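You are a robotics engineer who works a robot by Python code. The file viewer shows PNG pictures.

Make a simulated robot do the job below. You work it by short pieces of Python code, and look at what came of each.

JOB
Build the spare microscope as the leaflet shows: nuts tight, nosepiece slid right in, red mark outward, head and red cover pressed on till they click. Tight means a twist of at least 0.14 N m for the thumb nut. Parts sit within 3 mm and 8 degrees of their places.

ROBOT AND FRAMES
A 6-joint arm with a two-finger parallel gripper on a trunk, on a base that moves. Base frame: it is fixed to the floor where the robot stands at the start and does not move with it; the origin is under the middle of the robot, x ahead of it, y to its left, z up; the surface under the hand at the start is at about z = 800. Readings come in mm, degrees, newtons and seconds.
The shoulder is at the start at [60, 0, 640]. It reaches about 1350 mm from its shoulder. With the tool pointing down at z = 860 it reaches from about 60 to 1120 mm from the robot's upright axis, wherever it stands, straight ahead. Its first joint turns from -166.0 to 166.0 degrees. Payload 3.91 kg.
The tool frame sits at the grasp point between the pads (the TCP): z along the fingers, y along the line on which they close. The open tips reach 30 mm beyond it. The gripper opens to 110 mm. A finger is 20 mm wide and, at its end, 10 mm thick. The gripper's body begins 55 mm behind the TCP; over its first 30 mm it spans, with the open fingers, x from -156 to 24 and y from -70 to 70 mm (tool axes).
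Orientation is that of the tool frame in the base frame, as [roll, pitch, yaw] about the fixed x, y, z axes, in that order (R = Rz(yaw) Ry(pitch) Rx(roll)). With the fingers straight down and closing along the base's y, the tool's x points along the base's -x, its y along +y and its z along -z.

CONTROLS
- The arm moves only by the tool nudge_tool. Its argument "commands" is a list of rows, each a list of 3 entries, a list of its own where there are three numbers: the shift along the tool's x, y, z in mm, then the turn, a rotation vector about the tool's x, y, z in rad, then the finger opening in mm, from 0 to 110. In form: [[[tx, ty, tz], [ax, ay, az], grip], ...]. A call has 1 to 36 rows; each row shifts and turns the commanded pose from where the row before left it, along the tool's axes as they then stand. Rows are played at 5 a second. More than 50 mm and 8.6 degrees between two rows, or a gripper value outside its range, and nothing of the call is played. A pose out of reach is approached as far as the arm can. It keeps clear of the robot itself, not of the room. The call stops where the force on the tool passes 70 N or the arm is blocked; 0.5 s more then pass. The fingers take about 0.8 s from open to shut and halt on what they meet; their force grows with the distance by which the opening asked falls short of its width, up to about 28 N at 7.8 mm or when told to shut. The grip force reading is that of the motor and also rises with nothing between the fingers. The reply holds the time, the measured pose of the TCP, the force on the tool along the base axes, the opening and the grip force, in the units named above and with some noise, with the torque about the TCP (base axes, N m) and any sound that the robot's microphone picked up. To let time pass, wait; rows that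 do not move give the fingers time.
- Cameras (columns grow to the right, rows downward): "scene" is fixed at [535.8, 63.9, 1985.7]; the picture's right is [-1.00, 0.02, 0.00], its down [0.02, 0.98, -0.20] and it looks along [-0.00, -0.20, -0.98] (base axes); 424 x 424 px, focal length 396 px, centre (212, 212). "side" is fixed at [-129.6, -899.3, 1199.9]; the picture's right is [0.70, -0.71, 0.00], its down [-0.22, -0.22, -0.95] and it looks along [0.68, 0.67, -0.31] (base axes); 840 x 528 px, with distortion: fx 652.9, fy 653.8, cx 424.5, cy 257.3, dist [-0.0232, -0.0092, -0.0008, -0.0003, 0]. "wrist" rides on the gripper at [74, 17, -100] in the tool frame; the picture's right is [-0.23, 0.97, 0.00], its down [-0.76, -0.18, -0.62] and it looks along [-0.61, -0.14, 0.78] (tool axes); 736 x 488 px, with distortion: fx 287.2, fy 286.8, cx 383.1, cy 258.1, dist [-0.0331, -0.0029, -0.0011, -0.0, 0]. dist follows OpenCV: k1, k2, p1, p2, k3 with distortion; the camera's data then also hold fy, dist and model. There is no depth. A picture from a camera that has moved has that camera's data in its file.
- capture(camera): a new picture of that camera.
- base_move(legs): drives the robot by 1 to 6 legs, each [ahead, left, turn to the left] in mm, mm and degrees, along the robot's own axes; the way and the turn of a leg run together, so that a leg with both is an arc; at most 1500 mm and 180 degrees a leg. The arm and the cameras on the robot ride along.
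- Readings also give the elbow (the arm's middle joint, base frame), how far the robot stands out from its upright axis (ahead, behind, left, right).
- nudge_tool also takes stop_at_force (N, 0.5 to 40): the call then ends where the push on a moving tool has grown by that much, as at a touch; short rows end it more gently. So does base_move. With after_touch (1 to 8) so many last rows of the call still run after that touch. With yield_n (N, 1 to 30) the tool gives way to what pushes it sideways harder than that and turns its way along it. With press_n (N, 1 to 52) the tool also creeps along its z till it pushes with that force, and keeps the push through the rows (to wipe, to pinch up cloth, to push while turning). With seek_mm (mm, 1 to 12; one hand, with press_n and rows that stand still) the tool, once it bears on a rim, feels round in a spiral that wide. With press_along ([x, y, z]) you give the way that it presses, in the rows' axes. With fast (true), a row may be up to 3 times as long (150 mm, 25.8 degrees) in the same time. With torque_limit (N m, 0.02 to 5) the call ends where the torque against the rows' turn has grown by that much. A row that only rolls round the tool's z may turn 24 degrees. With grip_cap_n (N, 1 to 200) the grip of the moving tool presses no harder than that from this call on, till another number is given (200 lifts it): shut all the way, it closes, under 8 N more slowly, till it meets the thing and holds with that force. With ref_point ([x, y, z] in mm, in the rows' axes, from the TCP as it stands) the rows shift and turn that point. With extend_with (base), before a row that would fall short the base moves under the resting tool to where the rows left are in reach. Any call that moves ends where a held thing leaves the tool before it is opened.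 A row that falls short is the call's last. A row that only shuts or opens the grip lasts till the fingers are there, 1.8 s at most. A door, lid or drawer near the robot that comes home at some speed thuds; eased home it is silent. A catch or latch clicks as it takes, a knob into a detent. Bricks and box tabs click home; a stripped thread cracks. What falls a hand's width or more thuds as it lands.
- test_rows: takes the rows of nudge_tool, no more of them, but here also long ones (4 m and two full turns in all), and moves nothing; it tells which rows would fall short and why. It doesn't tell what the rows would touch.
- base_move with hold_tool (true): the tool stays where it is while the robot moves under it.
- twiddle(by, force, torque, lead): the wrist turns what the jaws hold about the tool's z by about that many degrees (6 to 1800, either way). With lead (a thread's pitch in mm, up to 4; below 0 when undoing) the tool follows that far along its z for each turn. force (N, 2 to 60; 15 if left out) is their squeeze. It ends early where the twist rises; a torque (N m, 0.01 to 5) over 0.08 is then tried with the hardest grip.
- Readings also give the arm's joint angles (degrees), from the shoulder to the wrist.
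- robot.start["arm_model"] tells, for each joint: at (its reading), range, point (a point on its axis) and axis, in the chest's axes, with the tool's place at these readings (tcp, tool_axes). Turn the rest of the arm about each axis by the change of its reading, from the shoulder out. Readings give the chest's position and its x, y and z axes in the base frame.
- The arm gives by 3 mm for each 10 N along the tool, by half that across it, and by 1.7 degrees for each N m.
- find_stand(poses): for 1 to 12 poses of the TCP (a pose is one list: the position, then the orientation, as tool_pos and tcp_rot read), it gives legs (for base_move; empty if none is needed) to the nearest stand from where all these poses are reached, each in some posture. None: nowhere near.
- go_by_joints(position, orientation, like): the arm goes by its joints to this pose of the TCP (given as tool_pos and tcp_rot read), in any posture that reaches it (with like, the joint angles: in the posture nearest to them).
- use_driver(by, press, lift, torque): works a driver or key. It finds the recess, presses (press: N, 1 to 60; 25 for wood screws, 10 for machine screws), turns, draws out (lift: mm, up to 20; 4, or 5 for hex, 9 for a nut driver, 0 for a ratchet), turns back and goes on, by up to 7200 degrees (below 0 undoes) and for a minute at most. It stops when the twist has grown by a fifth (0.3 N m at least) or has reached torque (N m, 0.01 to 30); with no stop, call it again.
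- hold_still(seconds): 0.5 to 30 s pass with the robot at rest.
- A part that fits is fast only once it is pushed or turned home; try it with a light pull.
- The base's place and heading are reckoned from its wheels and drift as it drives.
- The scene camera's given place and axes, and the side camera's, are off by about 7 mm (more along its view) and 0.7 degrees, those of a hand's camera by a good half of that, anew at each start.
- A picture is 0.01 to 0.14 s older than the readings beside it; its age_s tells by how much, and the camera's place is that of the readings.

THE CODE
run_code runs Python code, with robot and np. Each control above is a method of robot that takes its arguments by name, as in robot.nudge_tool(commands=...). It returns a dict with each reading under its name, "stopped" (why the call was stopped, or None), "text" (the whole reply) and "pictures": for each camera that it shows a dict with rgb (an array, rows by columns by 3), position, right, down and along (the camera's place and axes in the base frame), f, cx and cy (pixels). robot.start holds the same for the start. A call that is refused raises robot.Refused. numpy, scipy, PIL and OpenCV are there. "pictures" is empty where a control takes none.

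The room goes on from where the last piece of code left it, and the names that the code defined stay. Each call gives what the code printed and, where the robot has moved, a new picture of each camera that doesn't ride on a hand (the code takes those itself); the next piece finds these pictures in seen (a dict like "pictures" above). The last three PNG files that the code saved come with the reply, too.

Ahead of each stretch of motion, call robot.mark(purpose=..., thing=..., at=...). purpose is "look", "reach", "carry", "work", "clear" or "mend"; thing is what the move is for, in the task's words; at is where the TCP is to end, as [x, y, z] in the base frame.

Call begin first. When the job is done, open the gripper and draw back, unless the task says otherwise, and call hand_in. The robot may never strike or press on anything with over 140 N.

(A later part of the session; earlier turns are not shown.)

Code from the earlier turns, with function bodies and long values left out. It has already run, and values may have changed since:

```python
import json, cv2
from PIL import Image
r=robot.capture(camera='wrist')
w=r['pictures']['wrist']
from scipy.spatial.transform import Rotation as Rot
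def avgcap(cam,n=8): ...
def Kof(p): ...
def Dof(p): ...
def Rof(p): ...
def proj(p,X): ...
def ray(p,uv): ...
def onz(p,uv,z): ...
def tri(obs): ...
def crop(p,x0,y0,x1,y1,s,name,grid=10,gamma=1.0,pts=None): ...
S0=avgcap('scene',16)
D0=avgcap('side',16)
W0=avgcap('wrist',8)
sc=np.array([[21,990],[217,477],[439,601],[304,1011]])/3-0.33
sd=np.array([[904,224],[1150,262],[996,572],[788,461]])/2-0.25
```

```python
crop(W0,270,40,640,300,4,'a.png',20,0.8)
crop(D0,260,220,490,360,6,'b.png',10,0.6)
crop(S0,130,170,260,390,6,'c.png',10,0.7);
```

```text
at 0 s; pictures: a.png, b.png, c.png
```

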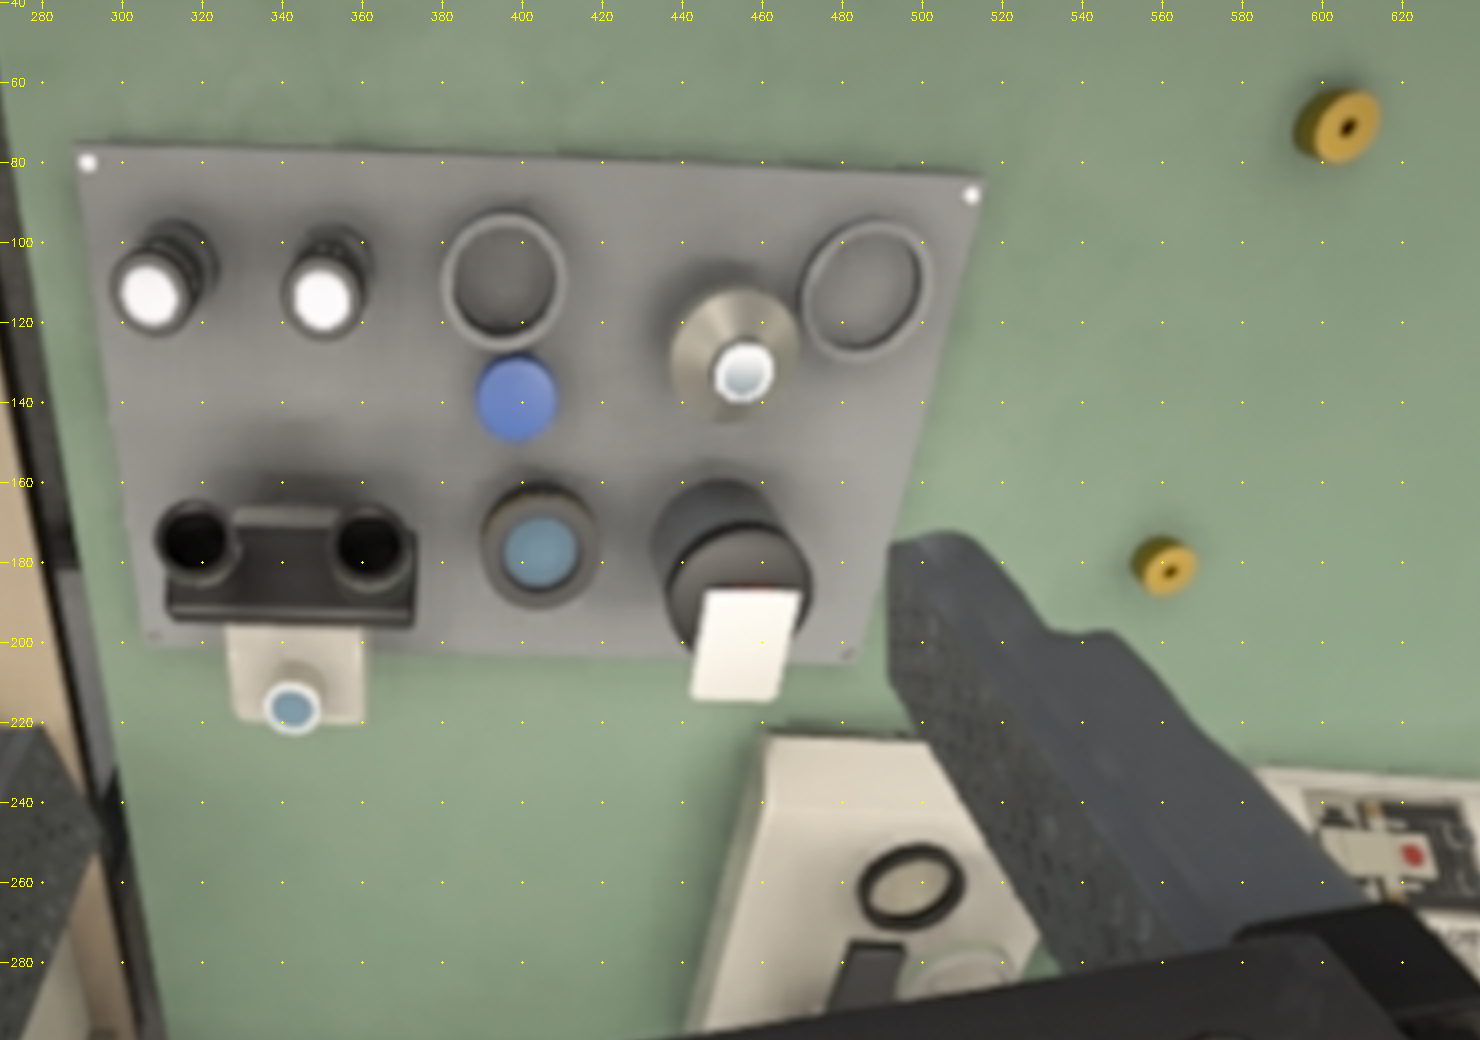

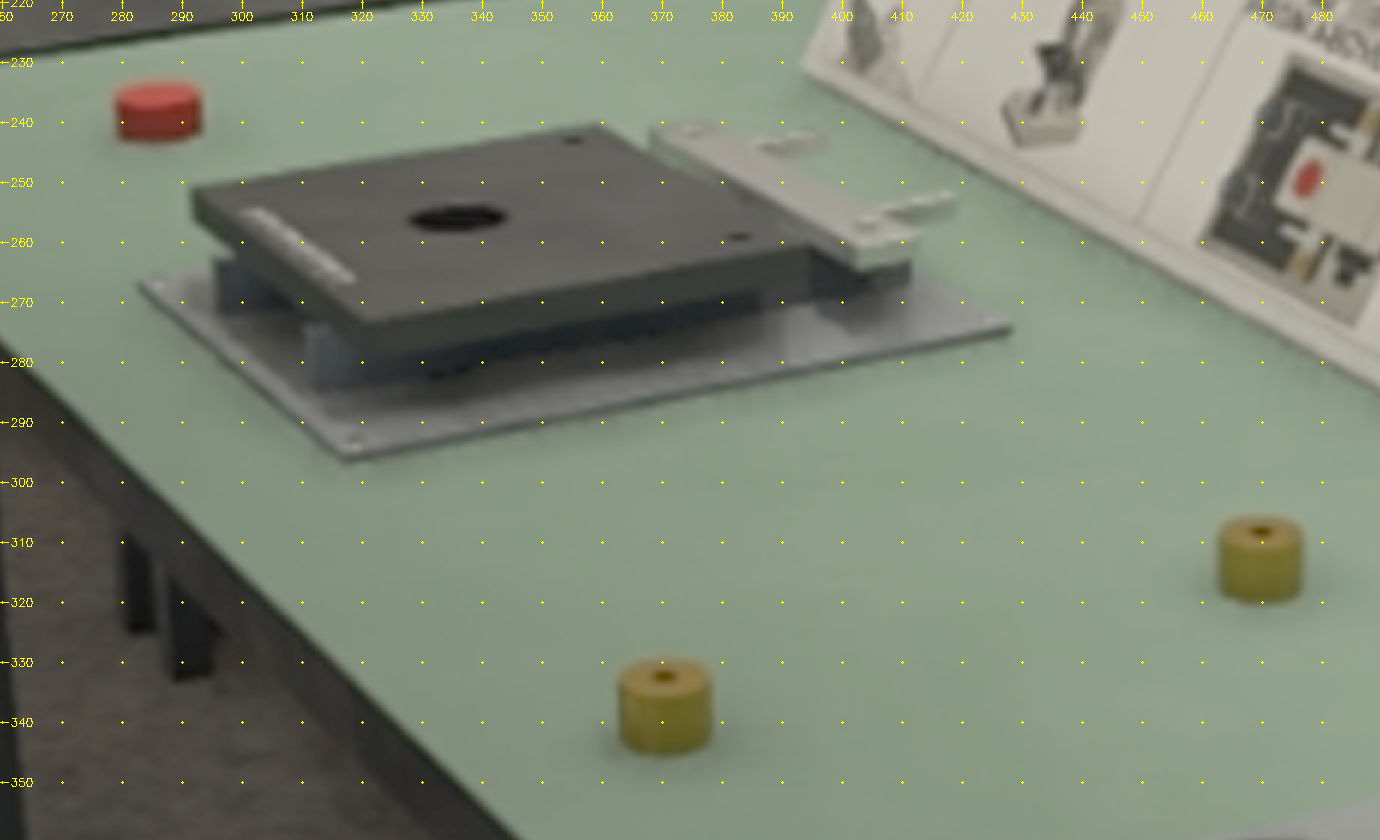

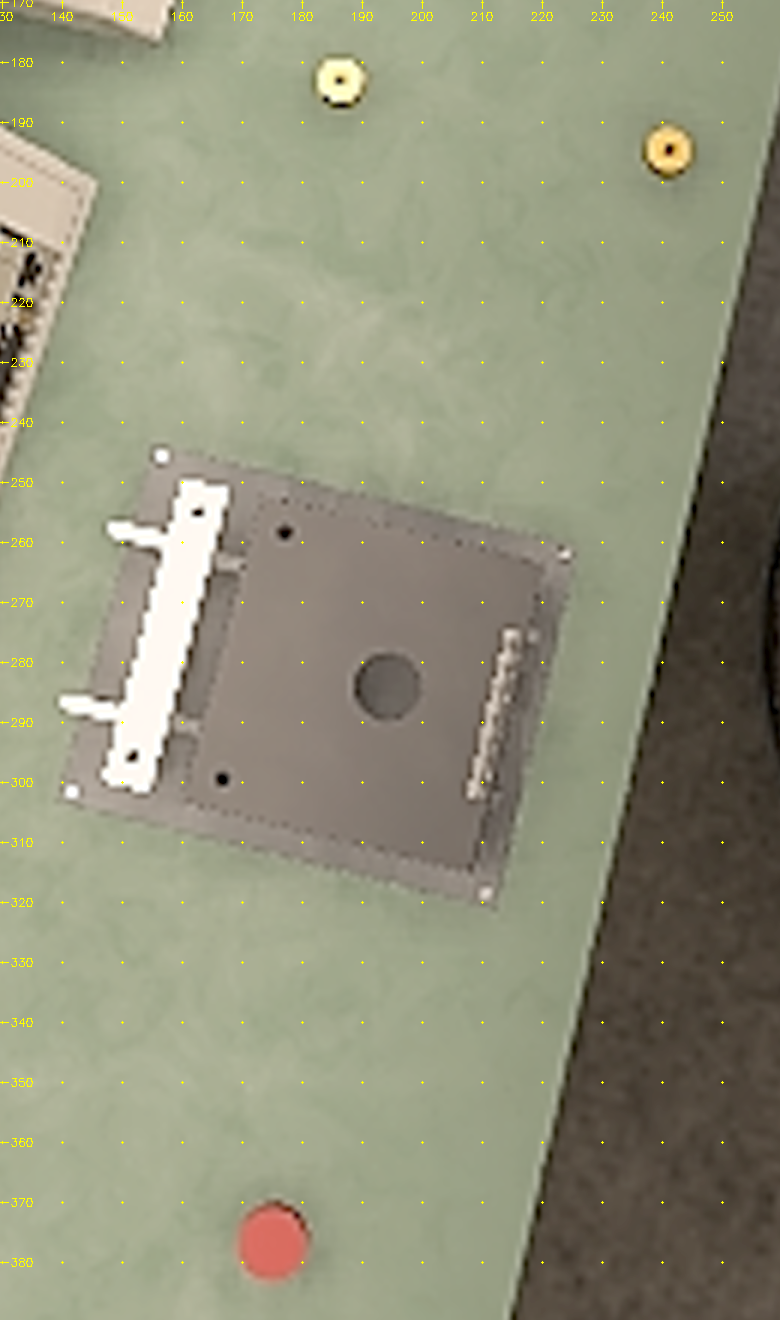

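```python
rs=[robot.capture(camera='wrist') for i in range(8)]
print(rs[0].keys())
for r in rs:
    p=r['pictures']['wrist']; print(p['position'],np.array(p['along'])*100,np.array(p['right'])*100)
print(robot.start['tool_pos'],robot.start['tcp_rot'])
crop(D0,480,0,680,110,7,'a.png',10,0.6)
crop(W0,130,150,690,420,2.6,'b.png',20,0.6)
crop(D0,420,290,780,528,4.2,'c.png',10,0.6);
```

```text
dict_keys(['stopped', 'text', 'taken', 'pictures'])
[ 310.9 -543.9 1292.1] [ 60.55 -14.13 -78.32] [22.88 97.35  0.12]
[ 310.9 -543.9 1292.1] [ 60.55 -14.13 -78.32] [22.88 97.35  0.12]
[ 310.9 -543.9 1292.1] [ 60.55 -14.13 -78.32] [22.88 97.35  0.12]
[ 310.9 -543.9 1292.1] [ 60.55 -14.13 -78.32] [22.88 97.35  0.12]
[ 310.9 -543.9 1292.1] [ 60.55 -14.13 -78.32] [22.88 97.35  0.12]
[ 310.9 -543.9 1292.1] [ 60.55 -14.13 -78.32] [22.88 97.35  0.12]
[ 310.9 -543.9 1292.1] [ 60.55 -14.13 -78.32] [22.88 97.35  0.12]
[ 310.9 -543.9 1292.1] [ 60.55 -14.13 -78.32] [22.88 97.35  0.12]
[386.3, -561.5, 1190.9] [179.8, -0.1, 179.9]
at 0 s; pictures: a.png, b.png, c.png
```

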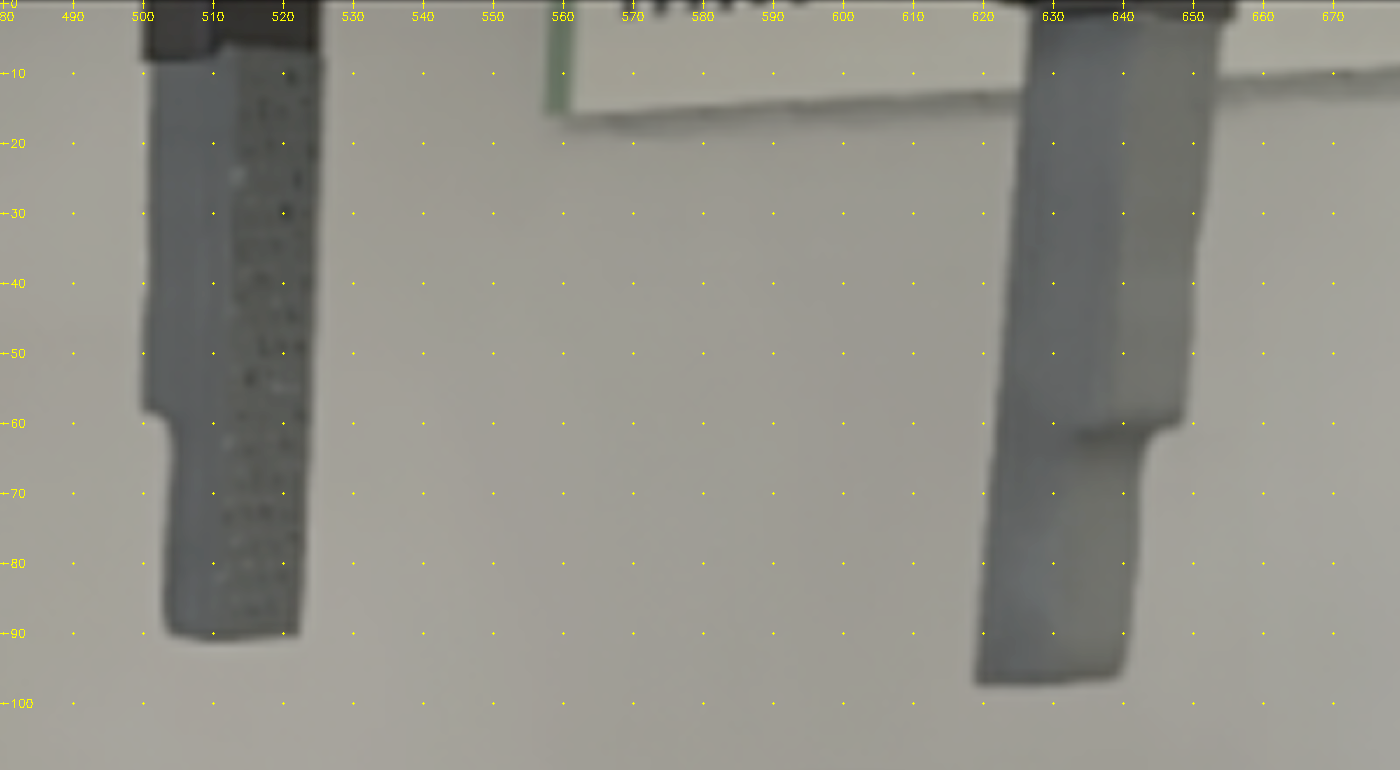

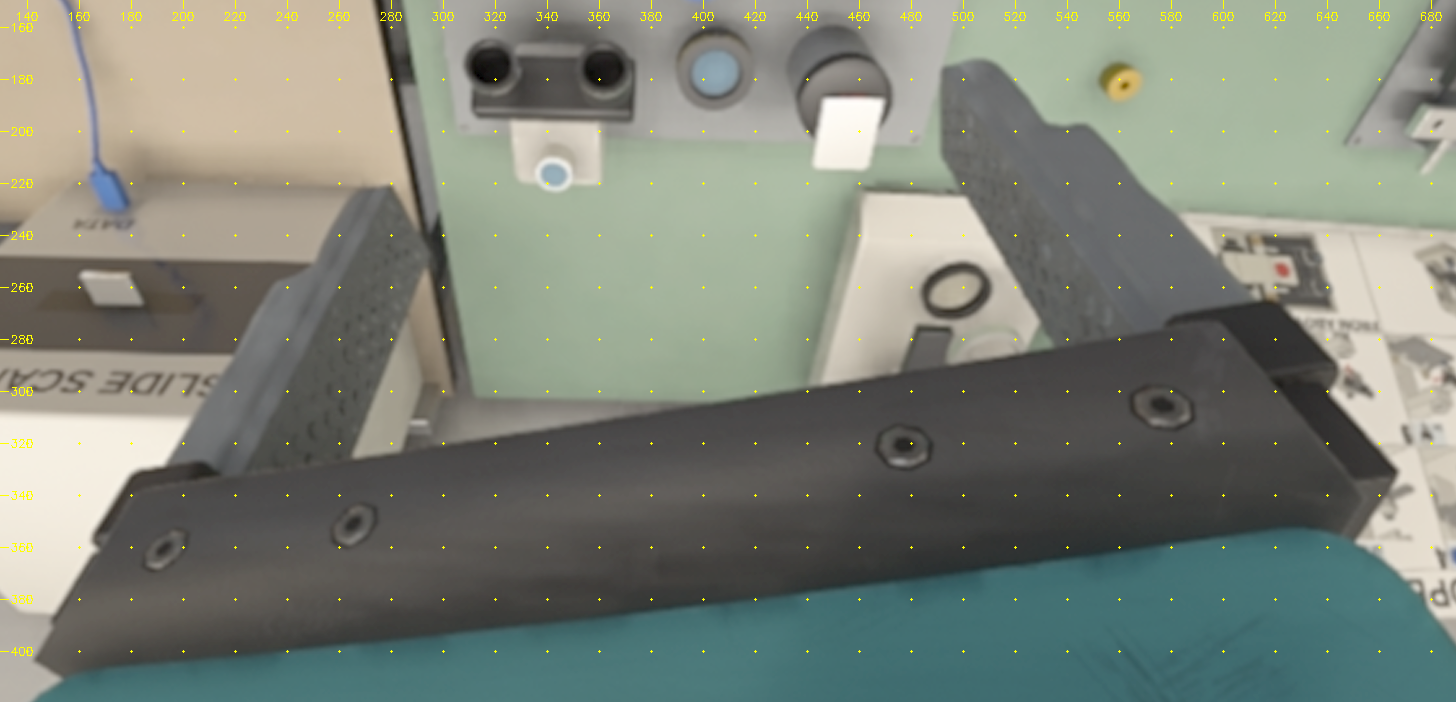

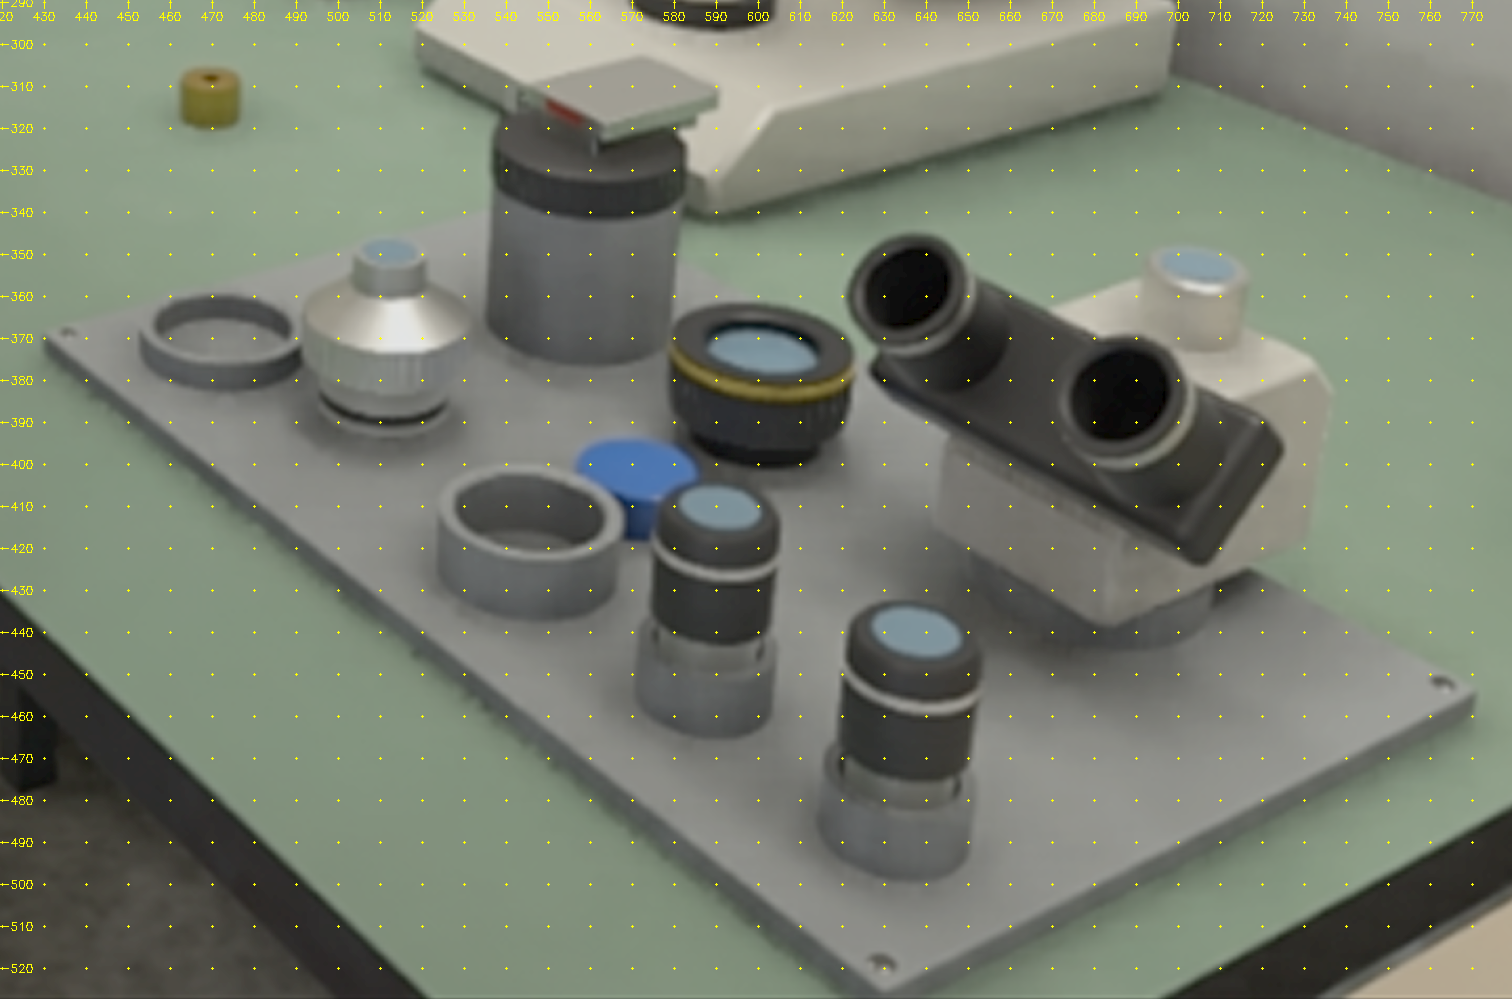

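```python
from scipy.optimize import least_squares
def Rrpy(r): return Rot.from_euler('xyz',r,degrees=True).as_matrix()
def rpy(R): return Rot.from_matrix(R).as_euler('xyz',degrees=True)
def rv(v): return Rot.from_rotvec(v).as_matrix()
R0=Rrpy(robot.start['tcp_rot']);P0=np.array(robot.start['tool_pos'])
cam_t=R0.T@(W0['position']-P0); cam_R=Rof(W0)@R0   # rows: cam axes in tool frame
print(cam_t,'\n',cam_R*100)
def toolpose(p):
    R=Rof(p).T@cam_R; return p['position']-R@cam_t,R
V={'S':S0,'D':D0,'W0':W0}
OBS={}
def ob(n,**k):
    OBS.setdefault(n,{}).update({a:np.array(b,float) for a,b in k.items()})
def c2(x,y,x0,y0,s): return ((x+0.5)/s-0.5+x0,(y+0.5)/s-0.5+y0)
sa=lambda x,y:c2(x,y,60,70,11); sb=lambda x,y:c2(x,y,170,0,8); sc_=lambda x,y:c2(x,y,130,170,6)
da=lambda x,y:c2(x,y,510,100,5.5); db=lambda x,y:c2(x,y,420,290,4.2); dc=lambda x,y:c2(x,y,260,220,6); dd=lambda x,y:c2(x,y,480,0,7)
wa=lambda x,y:c2(x,y,270,40,4); wb=lambda x,y:c2(x,y,130,150,2.6)
ob('t_fr',S=sb(739,512),D=db(881,964),W0=wa(88,162))
ob('t_fl',S=sb(569,1237),D=db(68,332),W0=wa(972,194))
ob('t_br',S=sb(288,412),D=db(1442,682),W0=wa(155,637))
ob('t_bl',S=sb(95,1127),W0=wa(848,654))
ob('eyeR',S=sb(659,483),D=db(916,631),W0=wa(149,296))
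ob('eyeL',S=sb(625,616),D=db(719,507),W0=wa(323,300))
ob('filter',S=sb(471,804),D=db(636,468),W0=wa(516,400))
ob('lens',S=sb(324,787),D=db(762,351),W0=wa(540,551))
ob('cond',S=sb(489,956),D=db(390,251),W0=wa(744,373))
ob('port',S=sb(275,453),D=db(1197,264),W0=wa(292,709))
ob('nutA',S=sc_(339,80),D=dc(1261,531),W0=wa(1170,571))
ob('nutB',S=sc_(669,149),D=dc(664,676),W0=wa(1348,127))
ob('tubeR',S=sb(467,425),D=db(1121,394),W0=wa(195,541))
ob('tubeL',S=sb(431,570),D=db(906,286),W0=wa(369,545))
ob('np_fr',S=sb(309,865),D=db(608,126),W0=wa(707,590))
ob('np_fl',S=sb(288,958),D=db(521,88),W0=wa(801,591))
ob('np_br',S=sb(183,842),D=db(719,92),W0=wa(690,700))
ob('np_bl',S=sb(160,931),D=db(641,56),W0=wa(776,702))
ob('ringL',D=da(427,1025),W0=wa(912,888))
ob('ringC',S=sa(853,700),D=da(441,786))
ob('ringH',S=sa(700,352),D=da(499,78))
ob('studL_top',S=sa(479,760),D=da(484,517))
ob('studL_bot',S=sa(518,811),D=da(478,623))
ob('forkR_o',S=sa(1079,461),D=da(513,783),W0=wa(849,941))
ob('forkR_i',S=sa(1055,545),D=da(450,763),W0=wa(906,944))
ob('forkL_o',S=sa(921,958),D=da(165,665))
ob('forkL_i',S=sa(947,868),D=da(215,683))
ob('arm_fr',S=sa(880,291),D=da(481,145))
ob('arm_fl',S=sa(808,530),D=da(332,122))
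ob('arm_br',S=sa(232,135),D=da(900,110))
ob('st_hR',S=sc_(285,532),D=dc(739,237))
ob('st_hL',S=sc_(222,779),D=dc(574,140))
ob('st_c',S=sc_(387,686),D=dc(458,218))
ob('bar_hR',S=sc_(198,512),D=dc(868,226),W0=wb(1438,124))
ob('bar_hL',S=sc_(132,756),D=dc(692,131))
ob('u_fr',S=sc_(565,554),D=dc(353,446))
ob('u_fl',S=sc_(486,893),D=dc(159,285))
ob('u_br',S=sc_(162,456),D=dc(985,324))
ob('cover',S=sc_(272,1245),D=dc(159,95))
# tool-fixed points: (view, toolpose-view, tool xyz, uv)
TOBS=[('D','W0',(-10,55,30),dd(300,636)),('D','W0',(10,-55,30),dd(974,686)),
      ('W0','W0',(10,55,30),wa(888,544)),('W0','W0',(-10,55,30),wa(888,680)),('W0','W0',(10,-55,30),wb(390,187)),('W0','W0',(-10,-55,30),wb(430,257))]
def adj(p,x):   # fixed camera correction
    q=dict(p); R=Rof(p)@rv(x[3:6]).T; q['position']=p['position']+x[:3]; q['right'],q['down'],q['along']=R; return q
def adjw(p,x,e=np.zeros(6)):
    P,R=toolpose(p); P=P+e[:3]; R=rv(e[3:])@R
    q=dict(p); q['position']=P+R@(cam_t+x[:3]); q['right'],q['down'],q['along']=(cam_R@rv(x[3:6]).T)@R.T; return q
CAL={'S':np.zeros(6),'D':np.zeros(6),'W':np.zeros(6)}; PT={}
def cal(p):
    h=p['rgb'].shape[0]
    return adj(p,CAL['S']) if h==424 else adj(p,CAL['D']) if h==528 else adjw(p,CAL['W'])
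LEVEL=[['t_fr','t_fl','t_br','t_bl','u_fr','u_fl','u_br'],['nutA','nutB'],['eyeR','eyeL'],['st_hR','st_hL','st_c'],['forkR_o','forkR_i','forkL_o','forkL_i','studL_bot']]
def BA(verbose=True):
    names=[n for n in OBS if len(OBS[n])>=2]; wv=[v for v in V if v[0]=='W']
    X0=np.array([tri([(cal(V[v]),uv) for v,uv in OBS[n].items()])[0] for n in names])
    byv={v:[(i,OBS[n][v]) for i,n in enumerate(names) if v in OBS[n]] for v in V}
    def cams(x):
        C={}
        for v in V:
            C[v]=adj(V[v],x[0:6]) if v[0]=='S' else adj(V[v],x[6:12]) if v[0]=='D' else adjw(V[v],x[12:18],x[18+6*wv.index(v):24+6*wv.index(v)])
        return C
    n0=18+6*len(wv)
    def f(x,show=False):
        C=cams(x);X=x[n0:].reshape(-1,3);r=[]
        for v,l in byv.items():
            if not l: continue
            e=proj(C[v],X[[i for i,_ in l]])-np.array([u for _,u in l]); r+=list(e.ravel()/(0.3 if v[0]=='S' else 0.45))
            if show:
                print(v,'rms',np.sqrt((e**2).mean()).round(2),[(names[i],ee.round(1)) for (i,_),ee in zip(l,e) if abs(ee).max()>1.0])
        for v,tv,t,uv in TOBS:
            P,R=toolpose(V[tv]);ee=x[18+6*wv.index(tv):24+6*wv.index(tv)];P=P+ee[:3];R=rv(ee[3:])@R
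            e=proj(C[v],P+R@np.array(t,float))[0]-uv; r+=list(e/1.0)
            if show: print('tool',v,t,e)
        for L in LEVEL:
            z=np.array([X[names.index(n),2] for n in L if n in names]); r+=list((z-z.mean())/0.3)
        r+=list(x[0:3]/6)+list(x[3:6]/0.01)+list(x[6:9]/6)+list(x[9:12]/0.01)+list(x[12:15]/3.5)+list(x[15:18]/0.006)
        r+=list((x[18:n0].reshape(-1,6)/[.3,.3,.3,.001,.001,.001]).ravel())
        return np.array(r)
    x0=np.r_[CAL['S'],CAL['D'],CAL['W'],np.zeros(6*len(wv)),X0.ravel()]
    s=least_squares(f,x0,x_scale='jac',loss='soft_l1',f_scale=2.0,max_nfev=40); x=s.x
    CAL.update(S=x[0:6],D=x[6:12],W=x[12:18]); PT.update({n:X for n,X in zip(names,x[n0:].reshape(-1,3))})
    if verbose:
        f(x,True)
        for k in CAL: print(k,CAL[k][:3],np.degrees(CAL[k][3:]))
        print(np.c_[x[18:n0].reshape(-1,6)[:,:3],np.degrees(x[18:n0].reshape(-1,6)[:,3:])])
BA()
for n in PT: print(n,PT[n])
```

```text
[  75.61   17.82 -101.01] 
 [[-22.71  97.39   0.18]
 [-76.15 -17.64 -62.37]
 [-60.71 -14.3   78.16]]
S rms 0.17 []
D rms 0.29 [('t_fl', array([-0.1,  1.1])), ('np_br', array([ 1.1, -0.3]))]
W0 rms 0.35 [('forkR_o', array([0.5, 1.4])), ('forkR_i', array([0.1, 1.1]))]
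tool D (-10, 55, 30) [ 0.37 -0.25]
tool D (10, -55, 30) [-1.24 -0.72]
tool W0 (10, 55, 30) [-0.63 -0.48]
tool W0 (-10, 55, 30) [-0.66  0.95]
tool W0 (10, -55, 30) [ 0.42 -1.26]
tool W0 (-10, -55, 30) [0.43 0.76]
S [-3.25 -9.04  2.32] [ 0.13  0.62 -0.59]
D [ 9.26 11.6  -2.94] [ 0.52 -0.01  0.  ]
W [ 0.56 -1.88 -0.78] [-0.41 -0.55 -0.  ]
[[-0.01 -0.    0.    0.01 -0.01  0.01]]
t_fr [ 335.84 -683.02  809.79]
t_fl [ 420.04 -368.92  810.18]
t_br [ 520.48 -732.25  809.81]
t_bl [ 604.24 -419.49  809.93]
eyeR [ 375.81 -664.3   861.86]
eyeL [ 391.35 -606.61  861.84]
filter [ 451.46 -548.36  823.76]
lens [ 510.12 -550.47  836.84]
cond [ 449.65 -466.23  860.61]
port [ 526.74 -658.75  894.01]
nutA [ 590.03 -278.67  819.97]
nutB [ 423.83 -238.03  820.08]
tubeR [ 452.74 -671.85  891.42]
tubeL [ 468.6  -610.18  892.13]
np_fr [ 518.06 -491.61  885.46]
np_fl [ 526.97 -455.52  884.41]
np_br [ 564.44 -501.78  885.23]
np_bl [ 574.28 -467.45  884.4 ]
ringL [ 722.37 -400.94  851.68]
ringC [ 723.24 -400.06  920.9 ]
ringH [ 723.93 -401.2  1110.66]
studL_top [ 804.05 -361.54  977.83]
studL_bot [ 803.34 -361.85  945.13]
forkR_o [ 661.25 -455.54  944.96]
forkR_i [ 667.85 -432.88  944.9 ]
forkL_o [ 701.8  -321.5   944.99]
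forkL_i [ 694.82 -344.11  945.06]
arm_fr [ 686.46 -420.09 1098.4 ]
arm_fl [ 702.46 -365.22 1098.52]
arm_br [ 831.05 -461.24 1098.98]
st_hR [617.84 -47.87 841.9 ]
st_hL [648.65  67.1  841.96]
st_c [570.16  26.35 841.98]
bar_hR [660.25 -58.88 837.85]
bar_hL [690.69  55.94 838.58]
u_fr [482.17 -36.57 809.75]
u_fl [525.45 124.09 809.78]
u_br [680.36 -89.71 809.74]
cover [628.59 277.69 820.71]
at 0 s; pictures: none, as the robot has not moved
```

```python
AM=robot.start['arm_model']; 
ST={'r':robot.start}
JI=[0,1,3,4,5,6]
def fk(q,chain=False):
    r=ST['r']; CP=np.array(r['chest position']); CA=np.array(r['chest axes']).T
    R=np.eye(3);t=np.zeros(3);pts=[]
    for k,j in enumerate(JI):
        a=np.array(AM['axis'][j]);a/=np.linalg.norm(a);p=np.array(AM['point'][j])
        pts.append(CP+CA@(R@p+t))
        Q=rv(a*np.radians(q[k]-AM['at'][j])); t=R@(p-Q@p)+t; R=R@Q
    P=CP+CA@(R@np.array(AM['tcp'])+t); RR=CA@R@np.array(AM['tool_axes']).T
    return (P,RR,np.array(pts)) if chain else (P,RR)
def qnow(): return np.array(ST['r']['joint angles'])[JI]
def ik(P,R,q0):
    def f(q):
        p,r=fk(q); return np.r_[p-P,300*Rot.from_matrix(r@R.T).as_rotvec()]
    s=least_squares(f,q0,method='lm'); return s.x,np.linalg.norm(s.fun)
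def ori(head,pitch,roll=0):
    # fingers point along heading, pitch below level; roll 0: camera underneath / behind
    h=np.radians(head);t=np.radians(pitch)
    z=np.array([np.cos(h)*np.cos(t),np.sin(h)*np.cos(t),-np.sin(t)]);y=np.array([-np.sin(h),np.cos(h),0]);x=np.cross(y,z)
    return np.c_[x,y,z]@rv([0,0,np.radians(roll)])
CMD={'P':P0.copy(),'R':R0.copy(),'g':110.}
def meas(): return np.array(ST['r']['tool_pos']),Rrpy(ST['r']['tcp_rot'])
from scipy.ndimage import gaussian_filter1d
from scipy.spatial.transform import Slerp
def path(wps,v=40,w=7,blend=15,start=None):
    # wps: list of (P,R,grip); rounded corners, eased ends
    st=start or (CMD['P'],CMD['R'],CMD['g'])
    W=[st]
    for p in wps: W.append((np.array(p[0],float),W[-1][1] if p[1] is None else p[1],W[-1][2] if len(p)<3 or p[2] is None else p[2]))
    L=[max(np.linalg.norm(b[0]-a[0]),np.degrees(Rot.from_matrix(a[1].T@b[1]).magnitude())*v/w,1e-3) for a,b in zip(W,W[1:])]
    s=np.r_[0,np.cumsum(L)];N=600;ss=np.linspace(0,s[-1],N)
    Pp=np.array([np.interp(ss,s,[x[0][i] for x in W]) for i in range(3)]).T
    Q=Slerp(s,Rot.from_matrix([x[1] for x in W]))(np.clip(ss,0,s[-1])).as_quat()
    for i in range(1,N):
        if Q[i]@Q[i-1]<0: Q[i]=-Q[i]
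    G=np.interp(ss,s,[x[2] for x in W])
    if len(W)>2 and blend>0:
        sg=min(blend/2/(s[-1]/N),N/8)
        def sm(A):
            B=np.r_[2*A[0]-A[:0:-1],A,2*A[-1]-A[-2::-1]]; return gaussian_filter1d(B,sg,axis=0)[N-1:2*N-1]
        Pp=sm(Pp);Q=sm(Q)
    n=1
    while True:
        k=np.arange(n); sp=np.minimum(1,np.minimum((k+1)/2.5,(n-k)/3.))
        if sp.sum()*v>=s[-1]: break
        n+=1
    u=np.cumsum(sp)/sp.sum()*s[-1]
    f=lambda A:np.array([np.interp(u,ss,A[:,i]) for i in range(A.shape[1])]).T
    return list(zip(f(Pp),Rot.from_quat(f(Q)).as_matrix(),np.interp(u,ss,G)))
def torows(ps):
    P,R=CMD['P'],CMD['R'];rows=[]
    for p,r,g in ps:
        rows.append([(R.T@(p-P)).round(4).tolist(),Rot.from_matrix(R.T@r).as_rotvec().round(7).tolist(),float(np.clip(round(g,2),0,110))]);P,R=p,r
    return rows
def joints(ps,q=None,show=True):
    q=qnow() if q is None else q;out=[]
    for p,r,g in ps:
        q,e=ik(p,r,q);out.append(q)
        if e>1: print('ik err',e)
    out=np.array(out)
    if show: print('n',len(ps),'end',out[-1].round(0),'min',out.min(0).round(0),'max',out.max(0).round(0),'step',abs(np.diff(out,axis=0)).max(0).round(0) if len(out)>1 else 0)
    return out
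def brief(r):
    print('t',r['t'],'pos',r['tool_pos'],'rot',r['tcp_rot'],'F',r['ft_force'],'M',r['moment'],'open',r['opening'],'gf',r['gripper_force'],'stop',r['stopped'])
    known=('t:','tool_pos','tcp_rot','ft_force','moment','opening','gripper_force','joint angles','elbow','robot x','stands out','chest')
    ex=[l for l in r['text'].split('\n') if not l.startswith(known)]
    if ex: print('   ',ex)
def play(ps,**k):
    r=robot.nudge_tool(commands=torows(ps),**k); ST['r']=r
    if r['stopped'] or any(a in k for a in('press_n','yield_n')):
        CMD['P'],CMD['R']=meas(); CMD['g']=ps[-1][2]
    else: CMD['P'],CMD['R'],CMD['g']=ps[-1]
    brief(r); P,R=meas(); print('    err',P-ps[-1][0],np.degrees(Rot.from_matrix(R@ps[-1][1].T).as_rotvec()))
    return r
def go(wps,v=40,w=7,blend=15,**k):
    ps=path(wps,v,w,blend)
    while len(ps)>36:
        r=play(ps[:30],**k);ps=ps[30:]
        if r['stopped']: return r
    return play(ps,**k)
def grip(g,**k): return play([(CMD['P'],CMD['R'],g)],**k)
def mark(pu,th,at): robot.mark(purpose=pu,thing=th,at=[round(float(a),1) for a in at])
for hd in (-15,):
  for th in (50,40,30):
    print(hd,th); joints(path([((440,-530,970),ori(hd,th),80)]))
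print(robot.test_rows(commands=torows(path([((440,-530,970),ori(-15,45),80)])))['text'])
```

```text
-15 50
n 8 end [ 63.  -3. 109.  38.  51. -66.] min [ 60.  -3.  71.   2.  51. -66.] max [ 63.   7. 109.  38. 101. -56.] step [1. 2. 7. 7. 9. 3.]
-15 40
n 10 end [ 65.  -4. 113.  53.  48. -79.] min [ 60.  -4.  70.   2.  48. -79.] max [ 65.   7. 113.  53. 101. -58.] step [1. 2. 6. 8. 7. 6.]
-15 30
n 11 end [ 67.  -4. 116.  69.  47. -93.] min [ 60.  -4.  70.   2.  47. -93.] max [ 67.   7. 116.  69. 101. -58.] step [ 1.  2.  6. 11.  7.  8.]
every row is in reach
at 0 s; pictures: scene, side
```

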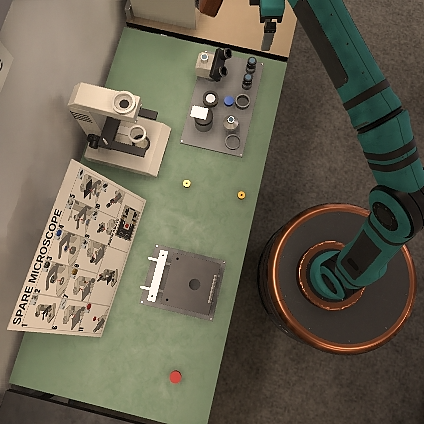

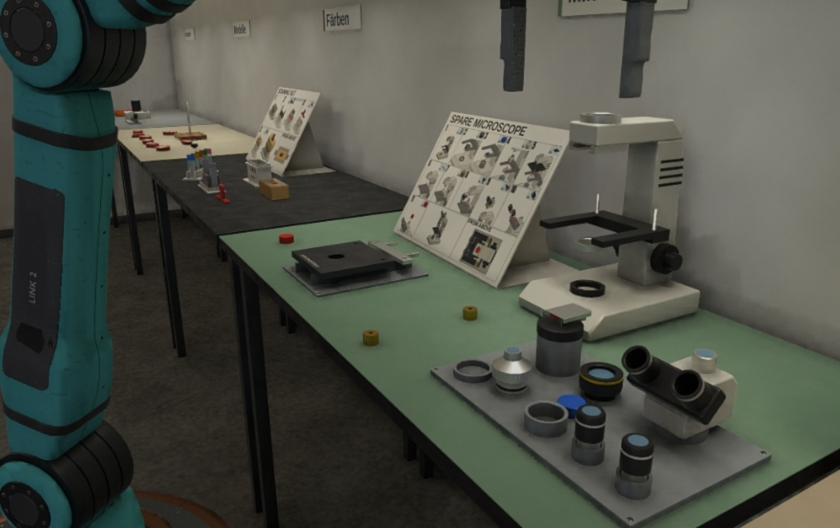

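```python
mark('reach','field lens',(470,-535,970))
r=go([((470,-535,970),ori(-15,45),70)])
print(r['joint angles'],r['pictures'].keys())
def snap(i,n=6):
    for k,c in (('S','scene'),('D','side'),('W','wrist')): globals()[f'{k}{i}']=avgcap(c,n)
snap(1)
print(toolpose(W1)[0],rpy(toolpose(W1)[1]))
crop(W1,0,0,736,400,2.2,'a.png',20,0.8)
crop(D1,300,0,760,400,3.2,'b.png',20,0.6)
crop(S1,160,0,340,180,7,'c.png',10,0.7);
```

```text
t 3.2 pos [468.4, -534.4, 971.8] rot [-179.8, 45.2, 165.2] F [-0.5, -0.2, 0.1] M [0.01, -0.01, -0.01] open 71.9 gf 0.0 stop None
    ["joints allow a turn about the tool's z of: [240.0, -100.0]"]
    err [-1.6  0.6  1.8] [-0.19 -0.16  0.06]
[61.8, -1.9, 0.0, 109.0, 44.4, 47.8, -70.3] dict_keys([])
[ 470.32 -535.53  972.78] [179.99  45.2  165.15]
at 3 s; pictures: scene, side, a.png, b.png, c.png
```

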